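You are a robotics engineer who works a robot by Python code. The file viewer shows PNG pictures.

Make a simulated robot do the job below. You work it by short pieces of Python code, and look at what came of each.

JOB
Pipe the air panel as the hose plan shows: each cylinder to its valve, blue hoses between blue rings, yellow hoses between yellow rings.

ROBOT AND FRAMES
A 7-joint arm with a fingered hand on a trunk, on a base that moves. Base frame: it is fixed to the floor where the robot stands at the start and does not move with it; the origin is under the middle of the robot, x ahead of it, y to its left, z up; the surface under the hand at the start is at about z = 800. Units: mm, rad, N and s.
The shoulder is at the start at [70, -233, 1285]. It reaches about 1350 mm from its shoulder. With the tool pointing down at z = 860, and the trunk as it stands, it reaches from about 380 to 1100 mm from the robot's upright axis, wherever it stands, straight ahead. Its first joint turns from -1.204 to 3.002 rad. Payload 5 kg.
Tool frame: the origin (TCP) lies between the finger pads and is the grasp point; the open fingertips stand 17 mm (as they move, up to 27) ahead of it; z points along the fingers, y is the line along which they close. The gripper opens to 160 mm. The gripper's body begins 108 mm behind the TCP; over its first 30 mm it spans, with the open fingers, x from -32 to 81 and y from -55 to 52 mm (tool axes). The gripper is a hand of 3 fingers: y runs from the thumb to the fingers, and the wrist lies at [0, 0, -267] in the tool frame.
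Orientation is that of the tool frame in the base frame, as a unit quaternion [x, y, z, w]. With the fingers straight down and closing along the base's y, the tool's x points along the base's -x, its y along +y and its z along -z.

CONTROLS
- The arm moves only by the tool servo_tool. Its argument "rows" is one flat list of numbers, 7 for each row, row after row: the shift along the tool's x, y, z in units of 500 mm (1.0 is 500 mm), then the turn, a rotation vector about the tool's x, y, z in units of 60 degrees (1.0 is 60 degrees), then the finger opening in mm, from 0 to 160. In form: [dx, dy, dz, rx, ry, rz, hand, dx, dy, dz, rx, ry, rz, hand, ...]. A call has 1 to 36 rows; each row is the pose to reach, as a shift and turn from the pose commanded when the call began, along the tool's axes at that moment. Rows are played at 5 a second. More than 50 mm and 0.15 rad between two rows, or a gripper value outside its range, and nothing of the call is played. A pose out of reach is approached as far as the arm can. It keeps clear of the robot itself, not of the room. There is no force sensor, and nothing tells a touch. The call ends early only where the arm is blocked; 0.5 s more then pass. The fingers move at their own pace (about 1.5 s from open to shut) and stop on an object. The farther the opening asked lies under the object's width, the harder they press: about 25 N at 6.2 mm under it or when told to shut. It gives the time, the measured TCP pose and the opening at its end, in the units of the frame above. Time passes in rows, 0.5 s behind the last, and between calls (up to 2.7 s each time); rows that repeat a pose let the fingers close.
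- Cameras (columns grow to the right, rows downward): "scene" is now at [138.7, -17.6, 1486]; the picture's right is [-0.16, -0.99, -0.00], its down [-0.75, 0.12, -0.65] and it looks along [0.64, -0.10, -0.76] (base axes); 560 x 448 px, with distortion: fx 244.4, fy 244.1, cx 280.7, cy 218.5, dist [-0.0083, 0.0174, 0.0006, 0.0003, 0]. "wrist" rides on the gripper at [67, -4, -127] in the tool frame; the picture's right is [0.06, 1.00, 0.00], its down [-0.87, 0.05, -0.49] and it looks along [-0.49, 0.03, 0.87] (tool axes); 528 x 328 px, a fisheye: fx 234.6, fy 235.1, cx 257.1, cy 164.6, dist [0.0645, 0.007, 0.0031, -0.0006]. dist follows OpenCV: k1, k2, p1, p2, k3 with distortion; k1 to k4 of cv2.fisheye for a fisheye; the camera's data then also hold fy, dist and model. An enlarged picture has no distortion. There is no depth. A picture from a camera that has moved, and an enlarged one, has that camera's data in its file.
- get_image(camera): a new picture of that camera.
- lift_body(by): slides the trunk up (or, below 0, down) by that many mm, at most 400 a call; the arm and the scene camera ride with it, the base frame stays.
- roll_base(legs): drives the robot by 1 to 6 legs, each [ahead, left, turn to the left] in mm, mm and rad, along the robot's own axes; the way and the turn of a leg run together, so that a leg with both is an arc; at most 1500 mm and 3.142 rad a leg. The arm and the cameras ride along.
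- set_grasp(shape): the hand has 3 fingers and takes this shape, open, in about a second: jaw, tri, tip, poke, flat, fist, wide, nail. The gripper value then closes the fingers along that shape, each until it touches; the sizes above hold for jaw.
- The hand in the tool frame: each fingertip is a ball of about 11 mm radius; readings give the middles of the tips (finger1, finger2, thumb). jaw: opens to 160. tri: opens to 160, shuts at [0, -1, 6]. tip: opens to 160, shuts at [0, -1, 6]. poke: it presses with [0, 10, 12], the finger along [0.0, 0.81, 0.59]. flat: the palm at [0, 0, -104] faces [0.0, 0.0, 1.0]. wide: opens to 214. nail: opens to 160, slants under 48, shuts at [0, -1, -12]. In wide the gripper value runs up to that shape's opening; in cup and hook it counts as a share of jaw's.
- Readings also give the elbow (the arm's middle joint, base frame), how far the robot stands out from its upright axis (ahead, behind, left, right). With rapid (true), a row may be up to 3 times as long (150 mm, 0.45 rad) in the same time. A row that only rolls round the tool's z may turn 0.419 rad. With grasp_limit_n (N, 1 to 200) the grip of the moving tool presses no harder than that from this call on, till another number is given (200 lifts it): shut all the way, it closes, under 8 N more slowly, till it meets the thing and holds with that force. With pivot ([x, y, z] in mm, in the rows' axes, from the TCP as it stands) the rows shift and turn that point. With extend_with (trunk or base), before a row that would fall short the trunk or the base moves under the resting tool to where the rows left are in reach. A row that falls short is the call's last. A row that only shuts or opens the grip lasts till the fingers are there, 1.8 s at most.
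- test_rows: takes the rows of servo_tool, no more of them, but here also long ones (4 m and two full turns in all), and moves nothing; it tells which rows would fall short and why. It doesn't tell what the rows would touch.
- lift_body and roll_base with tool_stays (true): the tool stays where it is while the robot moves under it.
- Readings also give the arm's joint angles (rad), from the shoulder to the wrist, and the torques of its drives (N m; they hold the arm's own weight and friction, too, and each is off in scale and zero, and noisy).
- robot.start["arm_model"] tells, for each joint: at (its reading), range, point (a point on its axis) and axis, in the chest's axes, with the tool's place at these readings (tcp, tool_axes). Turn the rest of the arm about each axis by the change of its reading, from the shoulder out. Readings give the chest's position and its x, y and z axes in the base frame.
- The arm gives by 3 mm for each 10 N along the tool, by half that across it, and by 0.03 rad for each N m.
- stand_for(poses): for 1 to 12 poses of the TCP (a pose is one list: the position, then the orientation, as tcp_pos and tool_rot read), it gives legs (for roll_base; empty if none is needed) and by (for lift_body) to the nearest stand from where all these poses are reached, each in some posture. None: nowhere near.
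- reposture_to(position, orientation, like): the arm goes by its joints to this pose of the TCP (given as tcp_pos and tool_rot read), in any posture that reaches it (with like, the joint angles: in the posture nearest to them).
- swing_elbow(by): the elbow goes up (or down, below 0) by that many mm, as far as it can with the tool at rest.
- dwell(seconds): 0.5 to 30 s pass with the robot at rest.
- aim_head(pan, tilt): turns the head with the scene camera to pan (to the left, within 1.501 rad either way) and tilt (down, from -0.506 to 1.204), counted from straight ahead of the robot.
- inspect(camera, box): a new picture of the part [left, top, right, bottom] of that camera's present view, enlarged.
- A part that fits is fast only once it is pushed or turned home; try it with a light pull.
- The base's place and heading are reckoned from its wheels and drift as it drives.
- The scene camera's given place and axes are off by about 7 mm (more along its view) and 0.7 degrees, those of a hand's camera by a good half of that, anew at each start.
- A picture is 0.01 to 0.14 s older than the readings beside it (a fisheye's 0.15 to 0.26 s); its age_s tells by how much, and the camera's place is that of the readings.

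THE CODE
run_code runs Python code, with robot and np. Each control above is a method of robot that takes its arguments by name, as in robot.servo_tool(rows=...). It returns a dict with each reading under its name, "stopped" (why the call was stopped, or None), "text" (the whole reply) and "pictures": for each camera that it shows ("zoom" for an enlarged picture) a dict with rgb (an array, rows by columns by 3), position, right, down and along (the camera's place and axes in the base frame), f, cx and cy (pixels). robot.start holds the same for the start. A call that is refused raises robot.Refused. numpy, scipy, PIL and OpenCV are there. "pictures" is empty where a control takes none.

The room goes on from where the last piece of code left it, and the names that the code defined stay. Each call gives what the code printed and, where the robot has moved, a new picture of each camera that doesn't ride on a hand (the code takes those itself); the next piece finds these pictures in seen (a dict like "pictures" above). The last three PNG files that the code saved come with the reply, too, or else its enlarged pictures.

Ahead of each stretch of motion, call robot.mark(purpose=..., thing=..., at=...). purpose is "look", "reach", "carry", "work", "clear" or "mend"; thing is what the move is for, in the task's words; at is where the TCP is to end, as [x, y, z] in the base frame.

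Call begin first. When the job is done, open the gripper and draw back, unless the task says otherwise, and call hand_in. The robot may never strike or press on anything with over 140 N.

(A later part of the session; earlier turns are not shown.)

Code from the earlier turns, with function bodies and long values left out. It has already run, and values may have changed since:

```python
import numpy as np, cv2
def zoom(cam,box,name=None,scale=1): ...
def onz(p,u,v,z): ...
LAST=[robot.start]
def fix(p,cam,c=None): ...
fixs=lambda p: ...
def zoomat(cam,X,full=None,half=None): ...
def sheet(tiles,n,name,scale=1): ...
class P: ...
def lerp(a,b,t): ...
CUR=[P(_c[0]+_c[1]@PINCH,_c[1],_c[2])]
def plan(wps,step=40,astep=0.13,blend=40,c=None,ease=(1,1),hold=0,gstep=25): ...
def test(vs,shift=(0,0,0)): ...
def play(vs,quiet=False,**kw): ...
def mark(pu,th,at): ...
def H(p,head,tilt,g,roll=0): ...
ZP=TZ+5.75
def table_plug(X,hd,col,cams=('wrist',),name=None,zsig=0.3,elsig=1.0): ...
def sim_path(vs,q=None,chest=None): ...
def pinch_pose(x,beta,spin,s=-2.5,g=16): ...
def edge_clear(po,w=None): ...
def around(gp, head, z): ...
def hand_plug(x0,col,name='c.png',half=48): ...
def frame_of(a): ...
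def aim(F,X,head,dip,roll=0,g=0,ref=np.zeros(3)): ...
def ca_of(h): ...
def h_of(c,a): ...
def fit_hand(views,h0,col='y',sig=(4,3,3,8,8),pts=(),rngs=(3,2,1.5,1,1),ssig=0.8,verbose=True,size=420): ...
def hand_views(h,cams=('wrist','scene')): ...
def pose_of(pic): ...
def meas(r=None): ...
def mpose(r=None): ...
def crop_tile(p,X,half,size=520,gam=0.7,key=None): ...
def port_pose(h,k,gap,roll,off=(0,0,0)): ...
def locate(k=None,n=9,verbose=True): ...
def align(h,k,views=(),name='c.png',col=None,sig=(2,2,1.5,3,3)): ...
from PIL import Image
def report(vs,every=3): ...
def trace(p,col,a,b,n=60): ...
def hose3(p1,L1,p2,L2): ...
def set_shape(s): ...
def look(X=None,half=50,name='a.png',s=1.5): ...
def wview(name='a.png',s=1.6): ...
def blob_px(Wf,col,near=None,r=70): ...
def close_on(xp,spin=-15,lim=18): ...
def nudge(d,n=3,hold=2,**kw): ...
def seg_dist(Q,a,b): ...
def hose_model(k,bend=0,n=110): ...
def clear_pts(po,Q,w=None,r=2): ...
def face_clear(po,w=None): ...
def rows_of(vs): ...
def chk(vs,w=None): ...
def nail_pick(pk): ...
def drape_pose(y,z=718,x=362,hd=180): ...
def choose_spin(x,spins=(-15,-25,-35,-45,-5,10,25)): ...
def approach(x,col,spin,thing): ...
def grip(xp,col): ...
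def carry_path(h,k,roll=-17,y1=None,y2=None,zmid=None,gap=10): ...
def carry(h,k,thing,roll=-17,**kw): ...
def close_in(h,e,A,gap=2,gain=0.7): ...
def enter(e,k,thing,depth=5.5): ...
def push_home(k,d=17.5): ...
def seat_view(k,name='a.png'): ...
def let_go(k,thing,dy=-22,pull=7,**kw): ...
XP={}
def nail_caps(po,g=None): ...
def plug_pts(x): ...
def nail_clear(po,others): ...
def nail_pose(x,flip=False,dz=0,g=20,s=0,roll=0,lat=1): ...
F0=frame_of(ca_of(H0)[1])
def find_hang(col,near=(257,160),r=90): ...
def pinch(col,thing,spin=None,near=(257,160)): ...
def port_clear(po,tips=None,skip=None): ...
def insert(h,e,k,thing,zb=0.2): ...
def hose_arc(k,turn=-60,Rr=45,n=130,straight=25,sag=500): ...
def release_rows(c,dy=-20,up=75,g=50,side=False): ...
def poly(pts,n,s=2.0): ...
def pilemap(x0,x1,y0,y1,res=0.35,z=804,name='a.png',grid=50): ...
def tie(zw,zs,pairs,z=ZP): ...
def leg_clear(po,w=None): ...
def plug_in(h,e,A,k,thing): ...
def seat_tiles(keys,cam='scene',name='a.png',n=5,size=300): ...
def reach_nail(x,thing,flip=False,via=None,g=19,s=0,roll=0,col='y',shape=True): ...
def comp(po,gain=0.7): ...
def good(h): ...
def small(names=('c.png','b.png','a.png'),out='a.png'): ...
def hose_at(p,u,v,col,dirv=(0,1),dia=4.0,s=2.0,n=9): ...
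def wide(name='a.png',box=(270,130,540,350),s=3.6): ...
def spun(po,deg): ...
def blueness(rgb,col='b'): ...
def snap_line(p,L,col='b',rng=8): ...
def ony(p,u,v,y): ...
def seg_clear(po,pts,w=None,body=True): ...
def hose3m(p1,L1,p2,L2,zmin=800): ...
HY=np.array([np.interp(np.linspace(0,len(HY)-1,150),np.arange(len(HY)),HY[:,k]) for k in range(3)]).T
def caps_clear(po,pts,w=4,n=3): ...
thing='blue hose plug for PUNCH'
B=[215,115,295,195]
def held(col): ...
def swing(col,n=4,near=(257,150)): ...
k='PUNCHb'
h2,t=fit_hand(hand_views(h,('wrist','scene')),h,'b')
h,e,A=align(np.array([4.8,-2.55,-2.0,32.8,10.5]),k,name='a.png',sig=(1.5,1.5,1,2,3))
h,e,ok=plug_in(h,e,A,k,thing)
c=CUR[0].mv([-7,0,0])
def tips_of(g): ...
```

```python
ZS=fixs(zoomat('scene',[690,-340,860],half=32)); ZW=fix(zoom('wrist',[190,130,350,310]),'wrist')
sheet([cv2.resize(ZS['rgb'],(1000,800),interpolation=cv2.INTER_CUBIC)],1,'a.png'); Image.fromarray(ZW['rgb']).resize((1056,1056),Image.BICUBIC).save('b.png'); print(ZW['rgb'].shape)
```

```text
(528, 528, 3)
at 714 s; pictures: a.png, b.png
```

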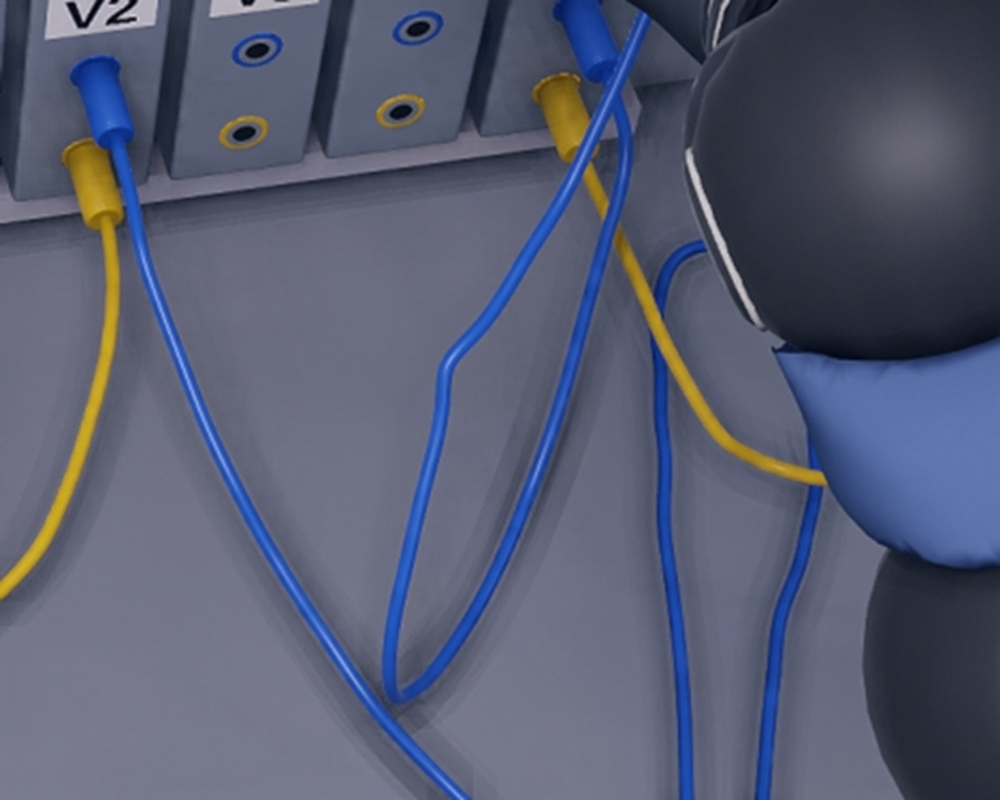

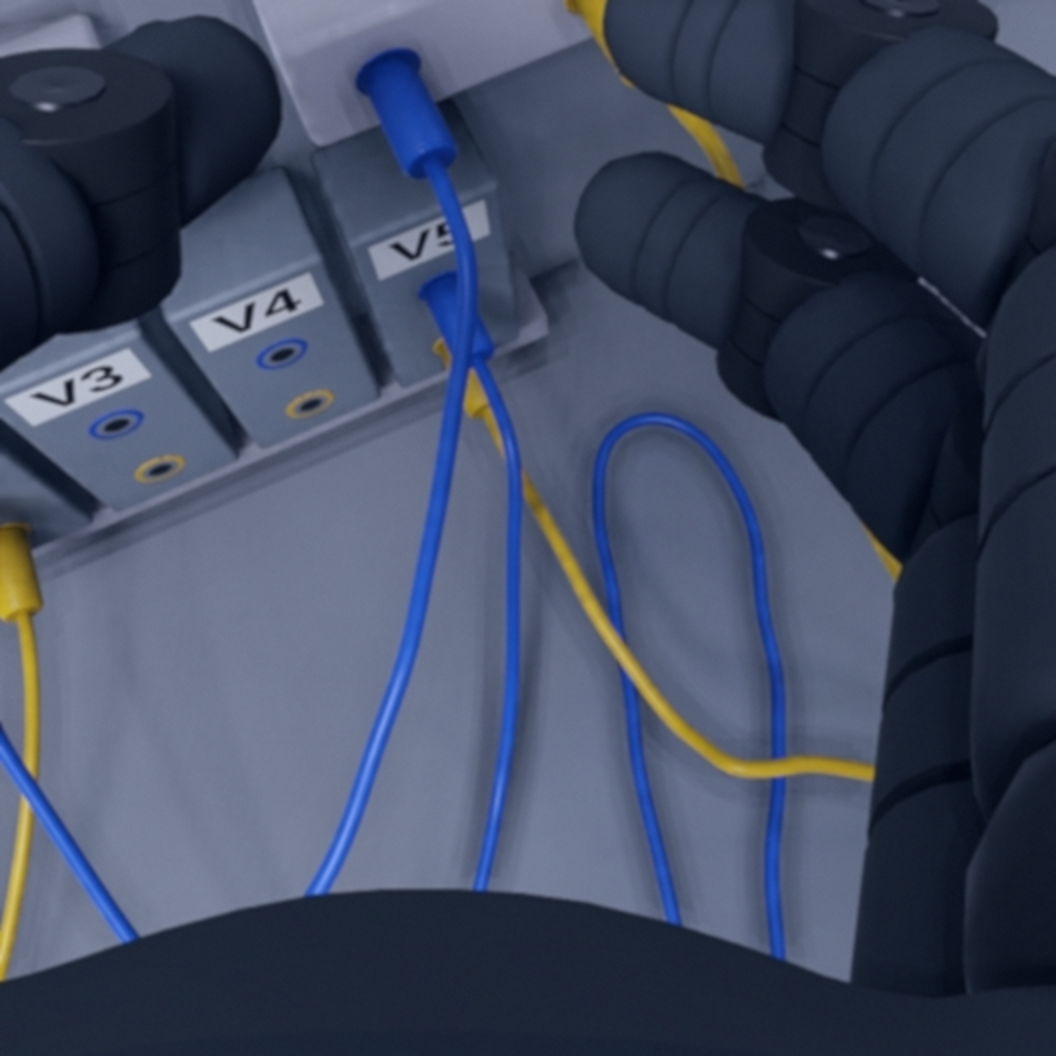

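```python
sS=1000/560
up_s=[(642,15),(600,110),(550,215),(490,315),(450,365)]; up_w=[(435,170),(462,240),(462,370),(440,510),(410,650),(365,775),(318,890)]
lo_s=[(612,85),(624,150),(600,270),(560,410),(525,505)]; lo_w=[(480,365),(510,450),(515,560),(510,720),(482,885)]
U=hose3m(ZS,poly(up_s,10,sS),ZW,poly(up_w,200,2)); L=hose3m(ZS,poly(lo_s,10,sS),ZW,poly(lo_w,200,2)); print(np.round(U,1)); print(np.round(L,1))
print('apex',onz(ZS,400/sS,697/sS,806))
for u,v in[(120,140),(160,310),(225,480),(320,635),(460,795)]: print([np.round(onz(ZS,u/sS,v/sS,zz)) for zz in(805,830,860)])
sheet([ZS['rgb']],1,'a.png')
```

```text
[[ 763.5 -389.5  932.8    2.5   48. ]
 [ 758.2 -384.7  922.3    1.1   60. ]
 [ 742.7 -374.6  924.6    0.3   80. ]
 [ 732.9 -367.1  920.4    0.    96. ]
 [ 727.2 -361.4  911.     0.   108. ]
 [ 721.3 -355.4  902.1    0.   120. ]
 [ 717.3 -349.8  890.9    0.   130. ]
 [ 700.3 -336.4  899.3    0.   156. ]
 [ 731.6 -348.7  836.6    0.   127. ]
 [ 678.5 -314.4  902.     0.2  199. ]]
[[ 775.6 -394.6  885.7    0.1    3. ]
 [ 760.4 -393.5  882.6    0.1   25. ]
 [ 748.7 -390.2  876.2    0.    45. ]
 [ 739.6 -385.9  866.7    0.    63. ]
 [ 732.4 -381.7  854.8    0.    79. ]
 [ 724.7 -377.2  843.6    0.    95. ]
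 [ 716.6 -372.6  832.9    0.   111. ]
 [ 709.2 -367.9  821.6    0.   126. ]
 [ 702.4 -363.1  809.4    0.   140. ]
 [ 693.5 -356.5  800.7    0.3  157. ]]
apex [ 636.12 -300.97  806.  ]
[array([ 842., -273.,  805.]), array([ 823., -266.,  830.]), array([ 800., -258.,  860.])]
[array([ 776., -269.,  805.]), array([ 759., -262.,  830.]), array([ 738., -254.,  860.])]
[array([ 714., -272.,  805.]), array([ 699., -265.,  830.]), array([ 680., -257.,  860.])]
[array([ 660., -285.,  805.]), array([ 645., -278.,  830.]), array([ 629., -269.,  860.])]
[array([ 605., -309.,  805.]), array([ 592., -301.,  830.]), array([ 577., -292.,  860.])]
at 714 s; pictures: a.png
```

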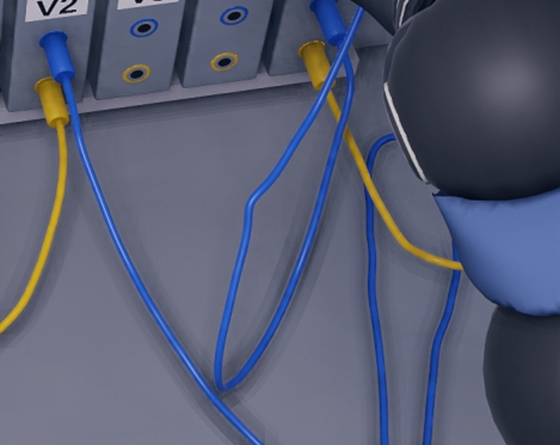

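```python
HB=np.array([[781,-394,987],[765,-392,975],[748,-380,945],[733,-367,920],[700,-336,899],[679,-315,898],[655,-305,865],[638,-299,825],[636,-303,806],[665,-335,804],[700,-362,807],[732,-382,855],[760,-393,883],[781,-394,887]],float)
def dens(Q,n=150):
    s=np.r_[0,np.cumsum(np.linalg.norm(np.diff(Q,axis=0),axis=1))]; return np.array([np.interp(np.linspace(0,s[-1],n),s,Q[:,k]) for k in range(3)]).T
HB=dens(HB)
W=[aim(F0,[690,-340,1050],35,25,-17,g=20),H([655,-262,985],80,8,0),H([655,-255,900],90,0,0),H([655,-258,850],90,0,0),H([655,-320,842],90,0,0),H([655,-435,838],90,0,0)]
vs=plan(W,blend=20,step=32,astep=0.14)
print([caps_clear(v,HB,w=v.g,n=1)[0][:2] for v in vs])
if chk(vs):
    mark('work','blue PUNCH hose, out of the way',W[-1]); play(vs)
look([650,-400,850],62,'a.png',1.5); wview('b.png',1.4)
```

```text
[(np.float64(66.0), 'f2a'), (np.float64(68.2), 'f2a'), (np.float64(72.1), 'f2a'), (np.float64(77.2), 'f2a'), (np.float64(83.6), 'f2a'), (np.float64(90.0), 'f1a'), (np.float64(91.3), 'f1a'), (np.float64(93.1), 'f1a'), (np.float64(94.3), 'f1d'), (np.float64(94.1), 'f2d'), (np.float64(94.1), 'f2d'), (np.float64(91.8), 'f2a'), (np.float64(86.5), 'f2a'), (np.float64(82.2), 'f2a'), (np.float64(78.9), 'f2a'), (np.float64(74.0), 'f2a'), (np.float64(51.5), 'f2a'), (np.float64(35.5), 'f2a'), (np.float64(25.4), 'f2d'), (np.float64(20.3), 'f2a'), (np.float64(3.3), 'tha'), (np.float64(-7.8), 'f2c'), (np.float64(-8.9), 'f1c'), (np.float64(3.2), 'f1e'), (np.float64(24.0), 'f1d'), (np.float64(29.4), 'f1e'), (np.float64(34.1), 'f1e')]
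n 27 face 44 edge 18 wrist 252 q [ 0.51  0.85 -0.7   1.59 -1.53 -0.61  2.  ] would fall short: row 6, 7, 8, 9, 10, 11 (row 6: joint 5, 7 at its end (1 is at the shoulder); short by 10.0 mm and 0.105 rad; another posture of the arm reaches the last pose; with extend_with the robot looks for a plac
at 714 s; pictures: scene, a.png, b.png
```

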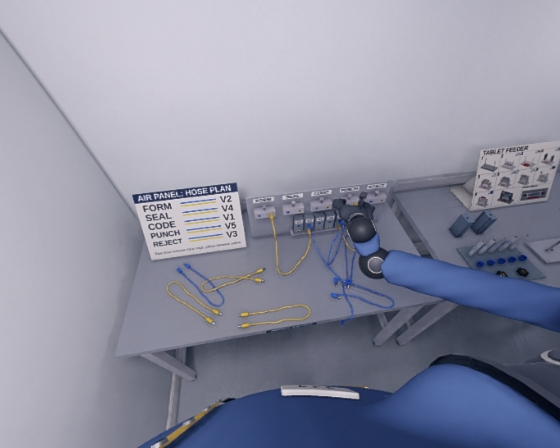

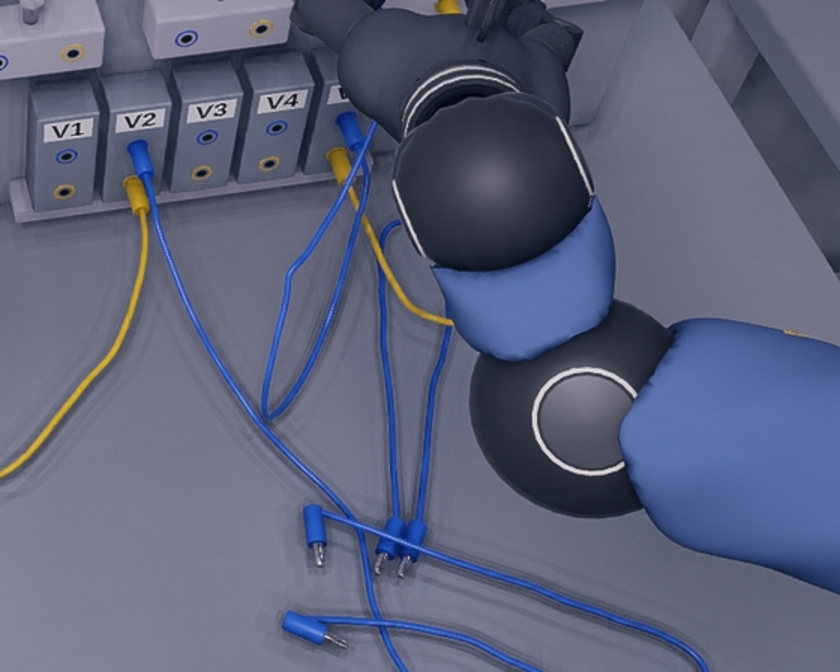

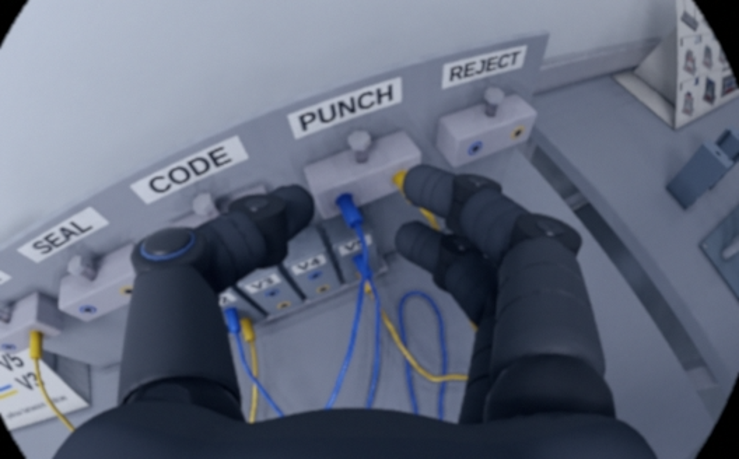

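```python
W=[aim(F0,[690,-350,1050],50,10,-17,g=20),aim(F0,[660,-285,1000],95,40,-15,g=0),H([655,-255,905],98,4,0),H([655,-258,850],95,0,0),H([655,-320,842],92,0,0),H([655,-435,838],90,0,0)]
vs=plan(W,blend=20,step=30,astep=0.14)
print([caps_clear(v,HB,w=v.g,n=1)[0][0] for v in vs])
if chk(vs):
    mark('work','blue PUNCH hose, out of the way',W[-1]); play(vs)
look([650,-400,850],62,'a.png',1.5); wview('b.png',1.4)
```

```text
[np.float64(65.3), np.float64(66.0), np.float64(67.3), np.float64(69.3), np.float64(72.3), np.float64(76.3), np.float64(81.1), np.float64(83.6), np.float64(84.1), np.float64(84.6), np.float64(86.2), np.float64(88.9), np.float64(84.9), np.float64(76.7), np.float64(59.8), np.float64(44.8), np.float64(34.8), np.float64(31.9), np.float64(25.4), np.float64(18.6), np.float64(-3.9), np.float64(-10.1), np.float64(-11.0), np.float64(4.3), np.float64(24.5), np.float64(29.6), np.float64(34.1)]
n 27 face 44 edge 18 wrist 252 q [ 0.84  0.98 -1.26  1.64 -1.27 -0.4   2.1 ] every row is in reach
t 719.5 n 27 pinch [ 653.78 -430.9   840.81] err [-1.22  4.1   2.81] [ 0.08 -0.02  0.29] w 0.0 q [ 1.06  1.01 -1.58  1.69 -1.15 -0.32  2.18] elb [ 360. -684. 1378.]
at 720 s; pictures: scene, a.png, b.png
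```

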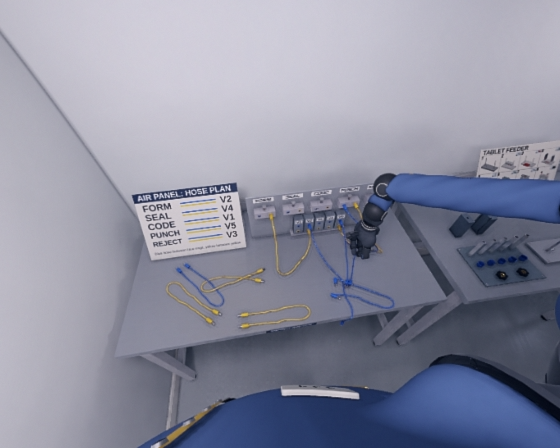

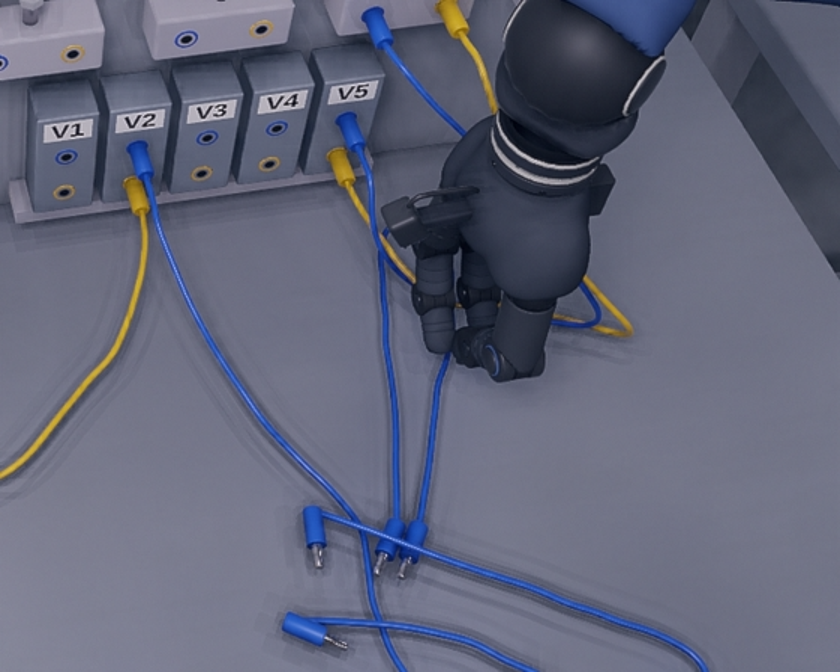

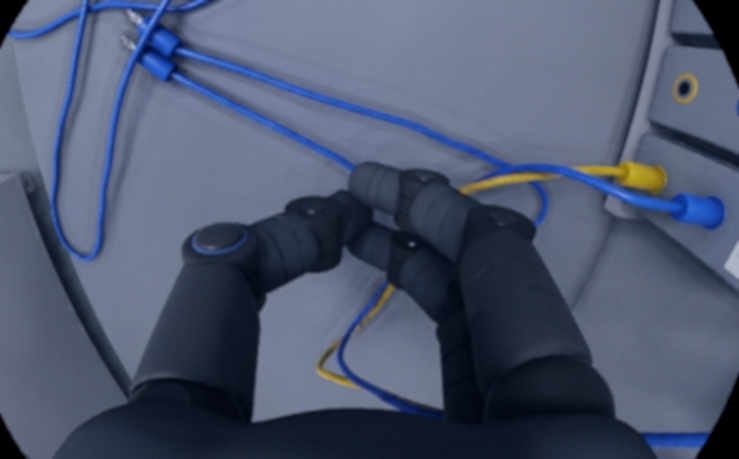

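```python
for nm,X,hd,col in[('Y4a',[483,71],88,'y'),('Y4b',[444,72],88,'y'),('Y1a',[511,178],-125,'y'),('Y1b',[481,199],-135,'y'),('Y2a',[656,-4],-72,'y'),('Y2b',[615,7],-111,'y'),('B1a',[718,335],40,'b'),('B1b',[734,302],45,'b')]:
    print(nm,end=' '); XP[nm]=table_plug([*X,ZP],hd,col,cams=('scene',))
for me,ot in(('Y4a','Y4b'),('Y4b','Y4a')):
    for fl in(False,True):
        for roll in(0,-4.5,4.5): print(me,fl,roll,nail_clear(nail_pose(XP[me],fl,g=19,roll=roll),[ot]))
pilemap(390,850,-220,480,res=0.6,name='a.png');
```

```text
Y4a plug [483.6   71.16 807.53  88.42  -0.79] [52] 0.8
Y4b plug [443.74  71.98 807.5   88.73  -0.2 ] [52] 0.52
Y1a plug [ 512.57  178.56  807.45 -124.28    1.15] [48] 0.64
Y1b plug [ 483.94  201.2   807.47 -131.67    1.21] [48] 0.8
Y2a plug [656.71  -5.16 807.49 -71.74  -0.01] [52] 0.4
Y2b plug [ 615.44    6.05  807.49 -107.84   -5.67] [52] 1.19
B1a plug [718.73 335.05 807.5   39.25  -1.39] [54] 0.59
B1b plug [735.31 302.81 807.5   45.75  -1.52] [54] 0.75
Y4a False 0 {'Y4b': np.float64(-3.8)}
Y4a False -4.5 {'Y4b': np.float64(-6.1)}
Y4a False 4.5 {'Y4b': np.float64(0.1)}
Y4a True 0 {'Y4b': np.float64(-2.7)}
Y4a True -4.5 {'Y4b': np.float64(0.8)}
Y4a True 4.5 {'Y4b': np.float64(-4.7)}
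Y4b False 0 {'Y4a': np.float64(-2.6)}
Y4b False -4.5 {'Y4a': np.float64(0.9)}
Y4b False 4.5 {'Y4a': np.float64(-4.6)}
Y4b True 0 {'Y4a': np.float64(-3.8)}
Y4b True -4.5 {'Y4a': np.float64(-6.1)}
Y4b True 4.5 {'Y4a': np.float64(0.1)}
at 733 s; pictures: a.png
```

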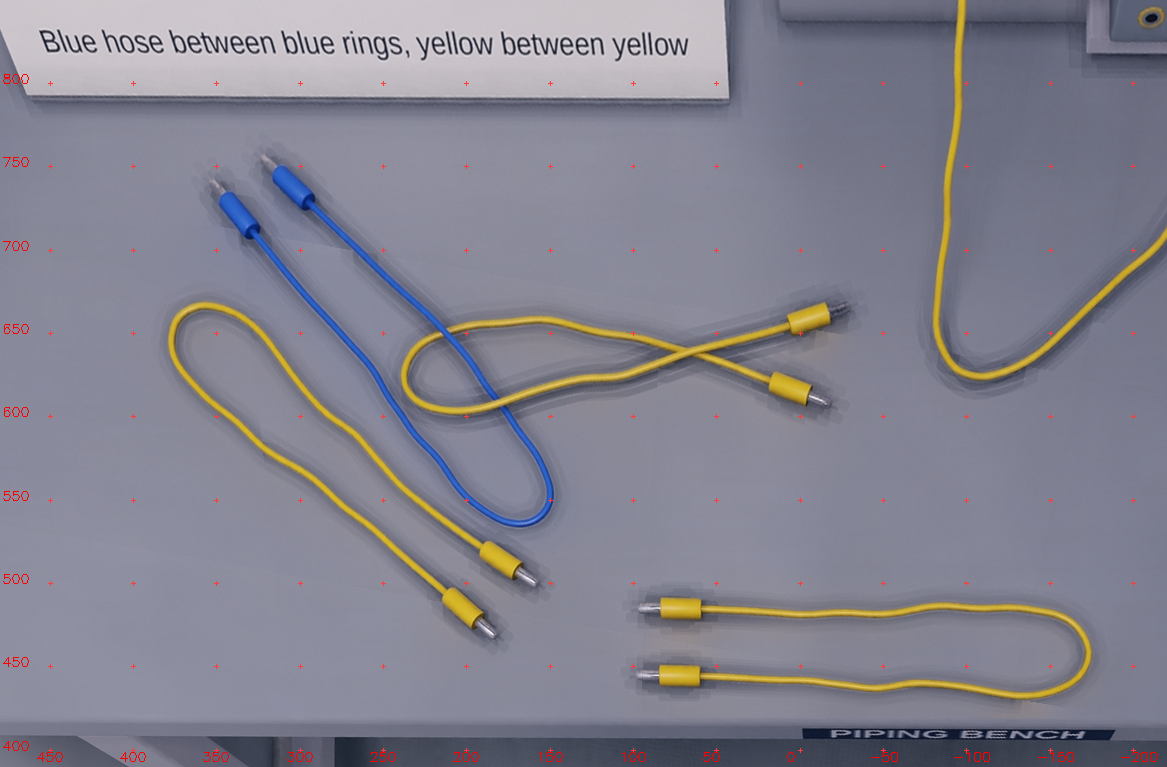

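```python
for fl in(False,True):
    for roll in(0,-4.5,4.5):
        for s in(0,-6): print(fl,roll,s,nail_clear(nail_pose(XP['Y1b'],fl,g=19,roll=roll,s=s),['Y1a']))
c=CUR[0]
out=[c.mv([0,14,20]),H([640,-380,960],100,0,0),H([540,-100,980],160,0,0)]
hov=nail_pose(XP['Y1b'],False,dz=45,g=19)
for y in(230,280,330):
    rel=drape_pose(y)
    vs=plan(out+[hov.mv([0,0,50]),hov.mv([0,0,-45]),hov.mv([-20,20,30]),H([385,y,855],200,-8,0),H([368,y,790],185,-20,0),rel],blend=5)
    gp=pinch_pose(np.array([385,y,695,175,-88.]),35,-15,s=-5,g=20)
    print(y,test(vs+[gp])[:260]); print(np.round(sim_path(vs+[gp])[-1][0],2))
sheet([ZS['rgb']],1,'a.png')
```

```text
False 0 0 {'Y1a': np.float64(-4.8)}
False 0 -6 {'Y1a': np.float64(-5.1)}
False -4.5 0 {'Y1a': np.float64(-7.0)}
False -4.5 -6 {'Y1a': np.float64(-7.2)}
False 4.5 0 {'Y1a': np.float64(-1.2)}
False 4.5 -6 {'Y1a': np.float64(-1.5)}
True 0 0 {'Y1a': np.float64(-4.9)}
True 0 -6 {'Y1a': np.float64(-4.5)}
True -4.5 0 {'Y1a': np.float64(-1.6)}
True -4.5 -6 {'Y1a': np.float64(-1.0)}
True 4.5 0 {'Y1a': np.float64(-6.6)}
True 4.5 -6 {'Y1a': np.float64(-6.5)}
230 would fall short: row 34, 35 (row 34: the arm would meet the robot's body; short by 13.0 mm and 0.052 rad; another posture of the arm reaches the last pose; with extend_with the robot looks for a place from which the rows are in reach)
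[ 1.01 -0.25 -2.37  1.65 -1.08 -1.16  2.29]
280 would fall short: row 33, 34, 35, 36 (row 33: the arm would meet the robot's body; short by 9.0 mm and 0.035 rad; another posture of the arm reaches the last pose; with extend_with the robot looks for a place from which the rows are in reach)
[ 0.99 -0.31 -2.34  1.56 -1.09 -1.12  2.26]
330 would fall short: row 32, 33, 34, 35, 36 (row 32: the arm would meet the robot's body; short by 4.0 mm and 0.017 rad; another posture of the arm reaches the last pose; with extend_with the robot looks for a place from which the rows are in reach)
[ 0.94 -0.34 -2.27  1.47 -1.08 -1.12  2.15]
at 735 s; pictures: scene, a.png
```

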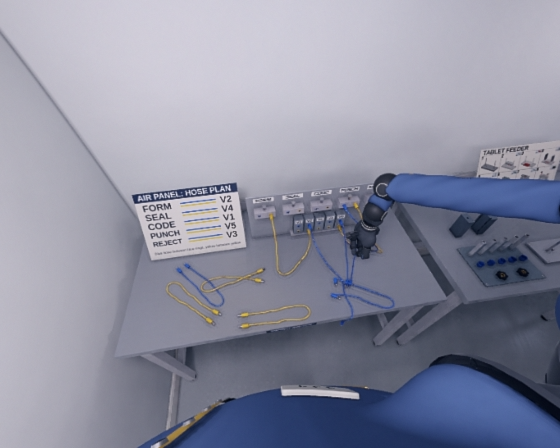

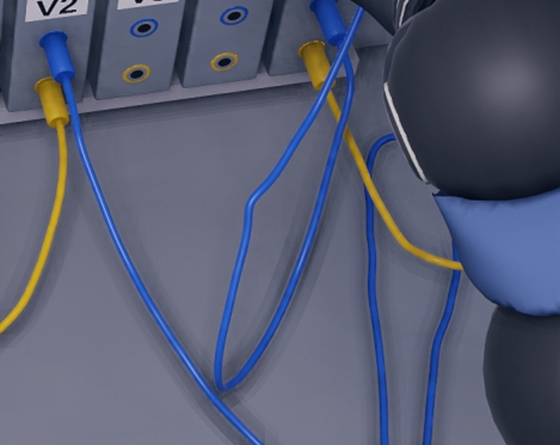

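```python
for y in(-200,-100,0,60,120,180,240,300):
    res=[]
    for sp in(10,-15,-35,-55):
        gp=pinch_pose(np.array([385,y,695,175,-88.]),35,sp,s=-5,g=20); pre=gp.mv(-gp.R[:,2]*25+np.array([-10,0,0]))
        vs=plan(out[:2]+[H([480,y,950],160,0,0),P([370,y,850],gp.R,20),pre,gp],blend=5)
        t=test(vs); res.append((sp,'ok' if t.startswith('every') else t[17:80],round(edge_clear(gp))))
    print(y,res)
sheet([ZS['rgb']],1,'a.png')
```

```text
-200 [(10, ' row 17, 18, 19, 20, 23 (row 17: joint 3, 5, 7 at its end (1 is', -5), (-15, 'ok', 11), (-35, 'ok', 20), (-55, 'ok', 14)]
-100 [(10, ' row 17, 18, 19, 20, 21, 22, 23 (row 17: joint 5, 7 at its end ', -5), (-15, ' row 19, 20, 21, 22 (row 19: joint 3, 5 at its end (1 is at the', 11), (-35, 'ok', 20), (-55, 'ok', 14)]
0 [(10, ' row 19, 20, 21, 22, 23, 24, 25 (row 19: joint 5, 7 at its end ', -5), (-15, ' row 19, 20, 22, 23, 24 (row 19: joint 3, 5, 7 at its end (1 is', 11), (-35, 'ok', 20), (-55, 'ok', 14)]
60 [(10, ' row 20, 21, 22, 23, 24, 25, 26 (row 20: joint 5, 7 at its end ', -5), (-15, ' row 21, 22 (row 21: joint 5, 7 at its end (1 is at the shoulde', 11), (-35, 'ok', 20), (-55, 'ok', 14)]
120 [(10, ' row 22, 23, 24, 25, 26, 27, 28 (row 22: joint 5, 7 at its end ', -5), (-15, ' row 22 (row 22: joint 5, 7 at its end (1 is at the shoulder); ', 11), (-35, 'ok', 20), (-55, 'ok', 14)]
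180 [(10, ' row 23, 24, 25, 26, 27, 28, 29 (row 23: joint 5, 7 at its end ', -5), (-15, ' row 24 (row 24: joint 2, 5 at its end (1 is at the shoulder); ', 11), (-35, 'ok', 20), (-55, 'ok', 14)]
240 [(10, ' row 25, 26, 27, 28, 29, 30, 31 (row 25: joint 2, 5, 7 at its e', -5), (-15, ' row 25 (row 25: joint 2, 5 at its end (1 is at the shoulder); ', 11), (-35, 'ok', 20), (-55, 'ok', 14)]
300 [(10, ' row 26, 27, 28, 29, 30, 31, 32 (row 26: joint 2, 5 at its end ', -5), (-15, ' row 26 (row 26: joint 2, 5 at its end (1 is at the shoulder); ', 11), (-35, 'ok', 20), (-55, 'ok', 14)]
at 743 s; pictures: scene, a.png
```

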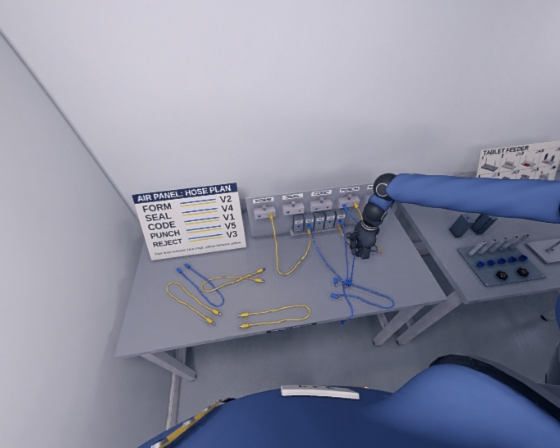

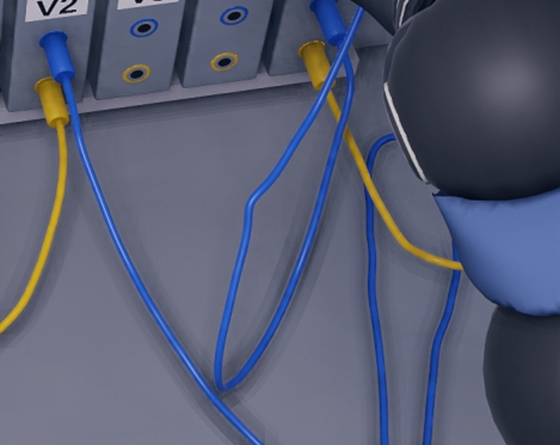

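```python
def hd_tilt(R):
    return np.degrees(np.arctan2(R[1,0],R[0,0]))%360,np.degrees(np.arcsin(R[2,0])),np.degrees(np.arcsin(R[2,1]))
for sp in(-15,-35,-55): print(sp,hd_tilt(pinch_pose(np.array([385,0,695,175,-88.]),35,sp,s=-5,g=20).R))
def pre_pose(y,spin=-40,z=718,x=362):
    gp=pinch_pose(np.array([385,y,695,175,-88.]),35,spin,s=-5,g=0); return P([x,y,z],gp.R,0)
y=300; rel=pre_pose(y,-40)
pk=nail_pose(XP['Y1b'],False,g=18,roll=6,s=-5); print(nail_clear(pk,['Y1a']))
p1=plan(out+[pk.mv([0,0,95]),pk],blend=5); p2=plan([pk.mv([0,0,32]),H([470,250,885],225,0,0),H([390,y,860],215,-8,0),lerp(H([368,y,790],210,-10,0),P([368,y,790],rel.R,0),0.6),rel],c=pk,blend=30)
print(test(p1+p2))
gp=pinch_pose(np.array([385,y,695,175,-88.]),35,-40,s=-5,g=0); F1=F0
for name,W in dict(
 a=[gp.mv([-25,0,50]),aim(F1,[375,y,880],165,55,-15),aim(F1,[440,y-30,1100],135,30,-15),aim(F1,[480,y-100,1345],115,15,-15),aim(F1,[420,-120,1350],110,15,-15),aim(F1,[355,-320,1250],100,15,-15),aim(F1,[350,-346,920],80,15,-15),aim(F1,[480,-346,885],60,12,-15),aim(F1,[620,-340,875],35,8,-17),aim(F1,[750,-346,850],0,0,-17)],
 b=[gp.mv([-25,0,50]),aim(F1,[375,y,880],165,55,-15),aim(F1,[440,y-30,1100],140,45,-15),aim(F1,[480,y-100,1345],130,40,-15),aim(F1,[420,-120,1350],130,40,-15),aim(F1,[355,-320,1250],125,35,-15),aim(F1,[350,-346,920],115,30,-15),aim(F1,[480,-346,885],85,20,-15),aim(F1,[620,-340,875],45,10,-17),aim(F1,[750,-346,850],0,0,-17)]).items():
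    vs=plan(W,c=gp,blend=60,astep=0.14,step=44); pre_=[p1[5],p1[-8],p1[-1],p2[5],p2[-5],gp]
    allv=pre_+[vs[int(round(i))] for i in np.linspace(0,len(vs)-1,30)]
    print(name,len(vs),robot.test_rows(rows=rows_of(allv))['text'][:300])
    for q,pts in sim_path(p1+p2+vs)[len(p1+p2)::6]: print(np.round(q,2),np.round(pts[3]),np.round(pts[5]))
sheet([ZS['rgb']],1,'a.png')
```

```text
-15 (np.float64(160.6481269031148), np.float64(-28.011716167209492), np.float64(16.226348370179178))
-35 (np.float64(180.26833926019097), np.float64(-27.956724169263115), np.float64(16.918609431412346))
-55 (np.float64(199.89916258172974), np.float64(-28.13744585173876), np.float64(17.55004706047587))
{'Y1a': np.float64(-0.2)}
every row is in reach
a 51 would fall short: row 16, 17, 18, 19, 20, 21, 22, 23, 24, 25, 26, 27, 28, 29, 30 (row 16: joint 5, 7 at its end (1 is at the shoulder); short by 67.0 mm and 0.105 rad; another posture of the arm reaches the last pose; with extend_with the robot looks for a place from which the rows are in reach)
fin
[ 0.92 -0.02 -2.21  1.71 -0.29 -1.13  0.94] [ 503. -198. 1182.] [272. 200. 946.]
[-0.11 -0.23 -0.64  1.8  -1.47 -1.65  0.94] [ 39. -89. 997.] [ 341.  222. 1102.]
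[-0.25 -0.56 -0.47  2.11 -0.2  -2.04  0.11] [ -14.   78. 1081.] [ 457.  144. 1287.]
[ 0.15 -0.57 -0.45  2.35  0.35 -2.41  0.33] [ 173.   82. 1088.] [ 483.   20. 1495.]
[ 0.43 -0.57  0.18  2.61  0.23 -2.93  0.15] [ 300.   62. 1122.] [ 427. -231. 1530.]
[ 1.09 -0.45  1.59  2.62 -0.58 -3.17 -0.5 ] [ 533.  -27. 1299.] [ 331. -465. 1454.]
[ 0.08 -0.37  1.05  2.39  0.5  -2.63 -0.8 ] [ 130.  -64. 1008.] [ 263. -512. 1212.]
[-0.   -0.3   0.7   2.05  1.59 -2.19 -1.11] [ 98. -93. 996.] [ 337. -451. 1051.]
[ 1.22 -0.15  2.62  1.65  2.36 -1.92 -3.13] [ 583. -172. 1318.] [ 490. -286.  982.]
b 55 would fall short: row 15, 16, 17, 18, 19, 20, 21, 22, 23, 24, 25, 26, 27, 28, 29 (row 15: joint 5, 7 at its end (1 is at the shoulder); short by 89.0 mm and 0.087 rad; another posture of the arm reaches the last pose; with extend_with the robot looks for a place from which the rows are in reach)
fin
[ 0.92 -0.02 -2.21  1.71 -0.29 -1.13  0.94] [ 503. -198. 1182.] [272. 200. 946.]
[-0.11 -0.22 -0.65  1.8  -1.49 -1.64  0.97] [ 43. -90. 997.] [ 340.  222. 1101.]
[-0.26 -0.58 -0.48  2.11 -0.63 -2.06  0.39] [ -15.   86. 1087.] [ 428.  176. 1311.]
[ 0.26 -0.55 -0.55  2.29  0.04 -2.52  0.36] [ 221.   74. 1095.] [ 469.   92. 1552.]
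[ 0.46 -0.55 -0.01  2.58 -0.05 -2.98 -0.  ] [ 316.   58. 1128.] [ 429. -155. 1588.]
[ 0.99 -0.54  1.33  2.65 -0.73 -3.12 -0.79] [ 495.   19. 1274.] [ 365. -405. 1506.]
[ 0.21 -0.43  1.07  2.41 -0.06 -2.59 -0.97] [ 198.  -32. 1031.] [ 338. -480. 1255.]
[ 0.15 -0.41  0.96  2.07  0.58 -2.2  -0.88] [ 171.  -43. 1021.] [ 383. -499. 1084.]
[ 0.66 -0.53  1.43  1.91  1.63 -1.78 -1.59] [ 383.   16. 1146.] [ 431. -395. 1028.]
[ 1.34  0.61  3.65  1.79  0.55 -1.39 -2.41] [ 522. -543. 1401.] [ 530. -263.  976.]
at 746 s; pictures: scene, a.png
```

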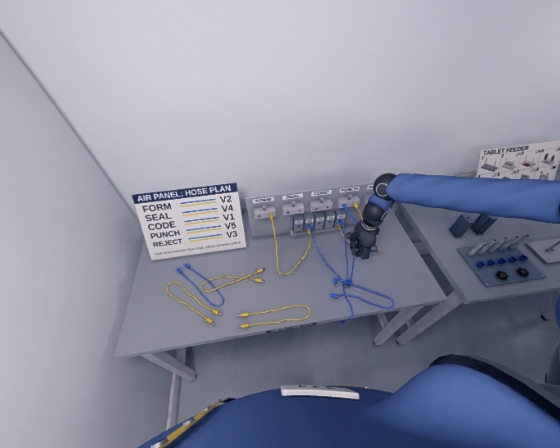

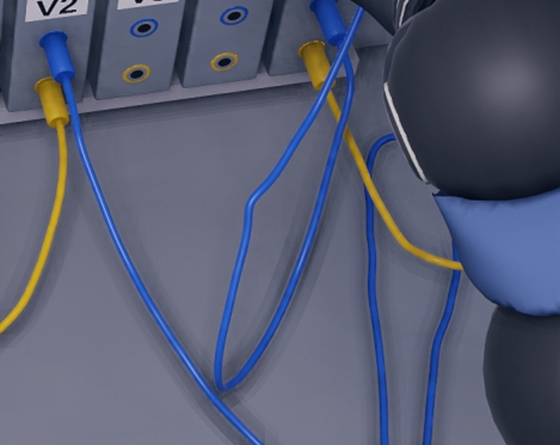

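```python
XP['B5b']=table_plug([490,-285,ZP],-115,'b',cams=('scene',),name='b.png')
pilemap(400,700,-660,-200,res=0.45,name='a.png')
x=XP['B5b'].copy(); x[4]=0
pk=nail_pose(x,False,g=19,s=-6); c=CUR[0]
mid=H([520,-310,950],200,0,0)
p1=plan([c.mv([0,14,20]),H([635,-385,930],105,0,0),mid,pk.mv([0,0,67]),pk],blend=20,astep=0.14)
p2=plan([pk.mv([0,0,32]),H([480,-380,1000],230,0,0),H([510,-520,1200],205,0,0),H([570,-605,1350],190,0,0),H([765,-618,1350],180,0,0)],c=pk,blend=50)
print(test(p1)); print(test(p1[::6]+p2))
sp=sim_path(p1+p2); 
for q,pts in sp[len(p1)::5]: print(np.round(q,2),np.round(pts[3]))
```

```text
plug [ 498.99 -280.9   807.54 -122.5    -4.48] [50] 1.09
every row is in reach
would fall short: row 18, 19, 20, 21, 22 (row 18: joint 3, 5 at its end (1 is at the shoulder); short by 9.0 mm and 0.017 rad; another posture of the arm reaches the last pose; with extend_with the robot looks for a place from which the rows are in reach)
[ 1.02  0.91 -1.74  2.   -1.13 -0.55 -0.01] [ 386. -658. 1338.]
[ 1.29  1.17 -1.76  2.25 -1.28 -0.36  0.16] [ 312. -740. 1462.]
[ 1.93  1.38 -2.07  2.27 -1.42 -0.04  0.32] [ 208. -782. 1571.]
[ 2.69  1.31 -2.59  2.06 -1.53  0.25  0.37] [ 172. -775. 1673.]
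[ 2.42  1.   -2.51  1.6  -1.38  0.41  0.4 ] [ 306. -698. 1761.]
at 751 s; pictures: scene, b.png, a.png
```

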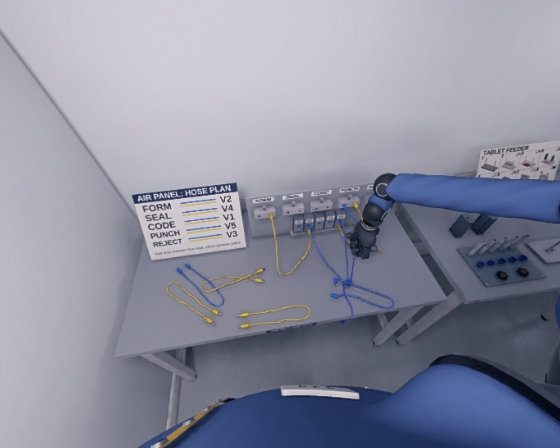

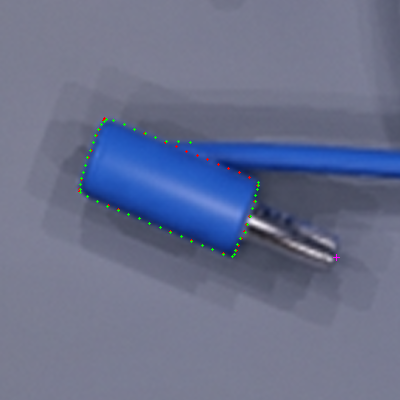

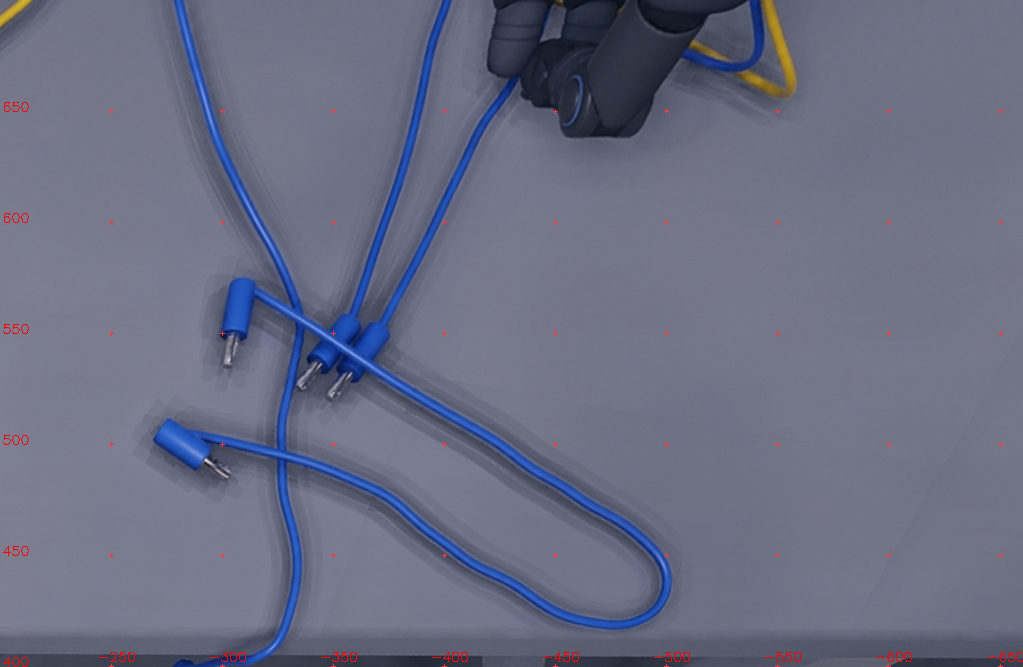

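```python
def lay_path(x0,y0,y1,hd,tl,rel):
    Y=lambda f:y0+(y1-y0)*f; d=x0-765
    return [H([740+d,Y(.05),1308],hd,tl,0),H([665+d,Y(.22),1255],hd,tl,0),H([595+d*.8,Y(.4),1200],hd,tl,0),H([490+d*.5,Y(.65),1095],hd,tl*.9,0),H([410+d*.2,Y(.85),985],(hd+185)/2,tl*.8,0),H([365,y1,880],185,-28,0),H([355,y1,790],180,-32,0),rel]
for hd,tl in((200,-40),(220,-45),(240,-50),(200,-60),(180,-45)):
    p2=plan([pk.mv([0,0,32]),H([485,-385,1000],230,tl*.4,0),H([515,-520,1200],(230+hd)/2,tl*.8,0),H([580,-610,1350],hd,tl,0),H([785,-622,1350],hd,tl,0)],c=pk,blend=50)
    p3=plan(lay_path(785,-622,-575,hd,tl,drape_pose(-575)),c=p2[-1],blend=40)
    allv=p1[::8]+p2[::2]+[p2[-1]]+p3[::2]+[p3[-1]]
    print(hd,tl,len(allv),test(allv)[:150]); sp=sim_path(p1+p2+p3); print(np.round(sp[len(p1+p2)][0],2),np.round(sp[len(p1+p2)][1][3]),np.round(sp[-1][0],2))
sheet([ZS['rgb']],1,'a.png')
```

```text
200 -40 29 every row is in reach
[ 1.35  1.49 -1.17  1.82 -1.06  0.04 -0.01] [ 151. -795. 1535.] [ 0.68  1.33 -2.21  1.85  0.63 -0.47 -0.15]
220 -45 29 every row is in reach
[ 1.32  1.49 -1.17  1.68 -1.01  0.35 -0.38] [ 153. -794. 1532.] [ 0.69  1.33 -2.22  1.85  0.63 -0.47 -0.15]
240 -50 29 every row is in reach
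[ 1.31  1.38 -1.13  1.43 -1.21  0.64 -0.84] [ 208. -783. 1518.] [ 0.61  1.34 -2.12  1.85  0.6  -0.46 -0.16]
200 -60 29 every row is in reach
[ 1.22  1.65 -1.3   1.92 -0.45  0.06 -0.04] [  64. -800. 1551.] [ 0.68  1.33 -2.2   1.85  0.62 -0.47 -0.15]
180 -45 29 every row is in reach
[ 1.29  1.52 -1.15  1.97 -0.99 -0.28  0.36] [ 137. -796. 1535.] [ 0.64  1.34 -2.16  1.85  0.61 -0.47 -0.16]
at 755 s; pictures: scene, a.png
```

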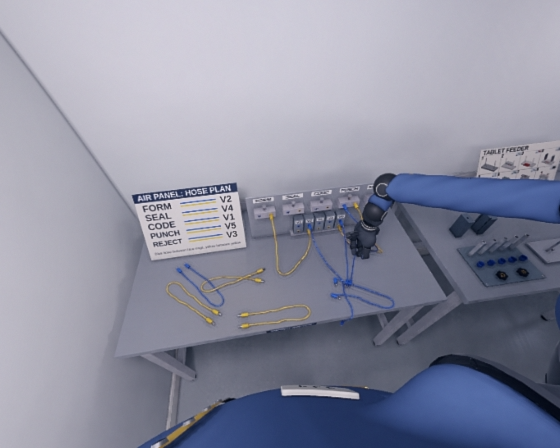

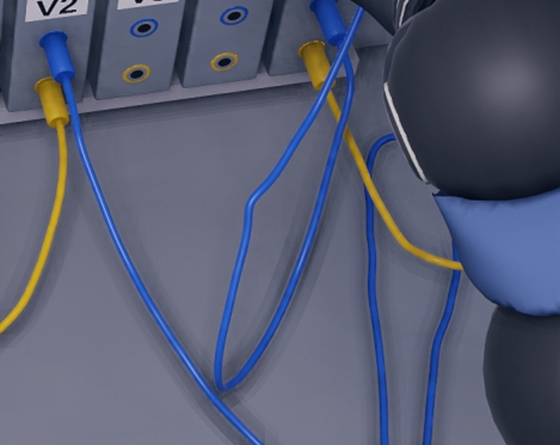

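```python
thing='blue hose for V4'
hov=nail_pose(x,False,dz=45,g=19,s=-6); c=CUR[0]
v1=plan([c.mv([0,14,16]),H([640,-390,925],100,0,0),H([560,-320,965],170,0,0),H([515,-290,940],215,0,0)],blend=25,astep=0.14)
if chk(v1):
    mark('reach',thing,hov.mv([0,0,-45])); play(v1)
    xw=reach_nail(x,thing,False,g=19,s=-6,col='b')
    look([620,-420,830],62,'c.png',1.5)
```

```text
n 19 face 85 edge 30 wrist 264 q [ 1.25  0.97 -1.78  2.16 -1.27 -0.41  0.54] every row is in reach
t 761.4 n 19 pinch [ 512.43 -286.98  940.76] err [-2.57  3.02  0.76] [0.12 0.14 0.22] w 0.0 q [ 1.31  0.96 -1.85  2.19 -1.24 -0.41  0.56] elb [ 403. -673. 1436.] 
n 9 face 217 edge 26 wrist 260 q [ 1.14  0.91 -1.84  2.06 -1.13 -0.51  0.06] every row is in reach
t 764.7 n 9 pinch [ 499.68 -273.03  845.75] err [-1.69  2.28 -0.15] [-0.18  0.12 -0.02] w 39.9 q [ 1.19  0.9  -1.91  2.07 -1.1  -0.51  0.09] elb [ 415. -650. 1387.] 
[[15.7, 22.2, -10.8], [-15.0, 22.9, -12.1], [-0.6, -34.3, -11.8]]
plug [ 499.32 -281.61  807.28 -124.54    2.02] [45] 1.97
at 765 s; pictures: scene, b.png, a.png, c.png
```

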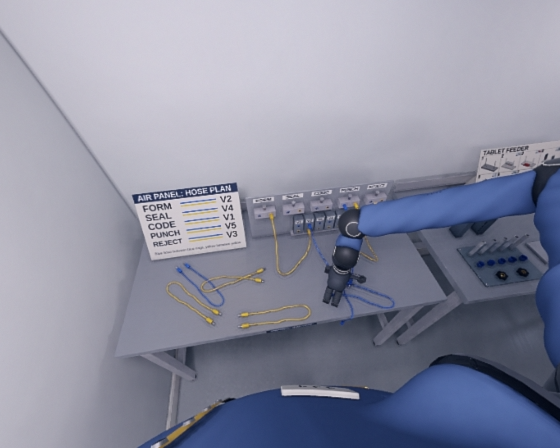

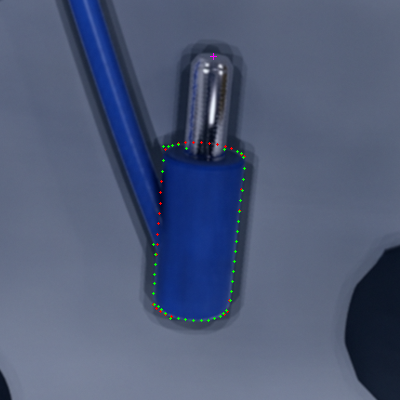

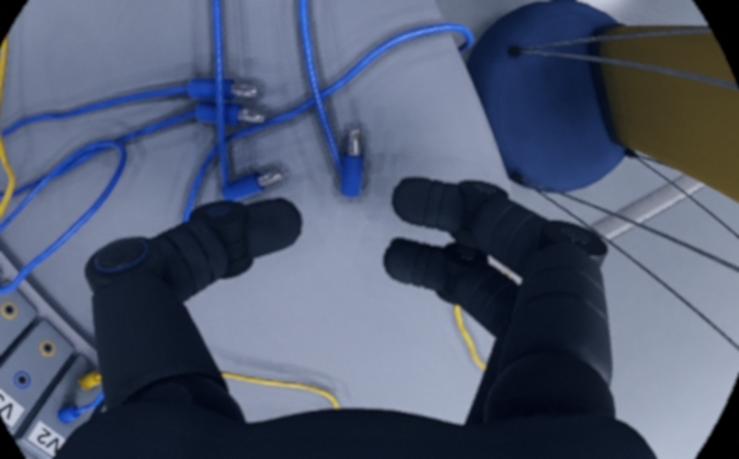

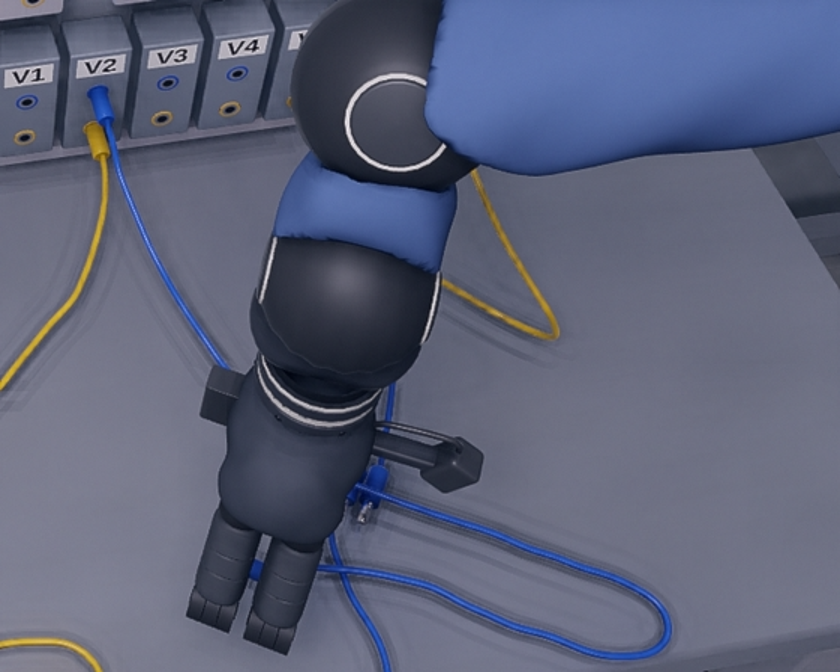

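```python
def nail_grab(xw,flip,col,s=-6,roll=0,g=19,lim=16,gain=0.85):
    w0=nail_pose(xw,flip,g=g,s=s,roll=roll); pk=comp(w0,gain); pk=pk.mv([0,0,-0.7*(meas()[0][2]-CUR[0].p[2])])
    play(plan([pk.mv([0,0,22]),pk],step=18,blend=8,gstep=6),quiet=True); print('off',meas()[0]-w0.p,'w',LAST[0]['gripper_width'])
    t0=zoom('wrist',B)['rgb']
    play([pk.mv([0,0,0],g=0)],grasp_limit_n=5,quiet=True); t1=zoom('wrist',B)['rgb']
    play([pk.mv([0,0,d],g=0) for d in(6,14,22,32,44)],grasp_limit_n=lim,quiet=True); t2=zoom('wrist',B)['rgb']
    sheet([cv2.resize(t,(350,350)) for t in(t0,t1,t2)],3,'b.png'); print('w',LAST[0]['gripper_width'],LAST[0]['fingertips'])
nail_grab(xw,False,'b',s=-5)
```

```text
off [0.08 0.54 0.65] w 18.4
w 0.0 [[14.7, 12.1, -11.5], [-14.8, 1.4, -13.7], [0.5, -12.8, -13.1]]
at 769 s; pictures: scene, b.png
```

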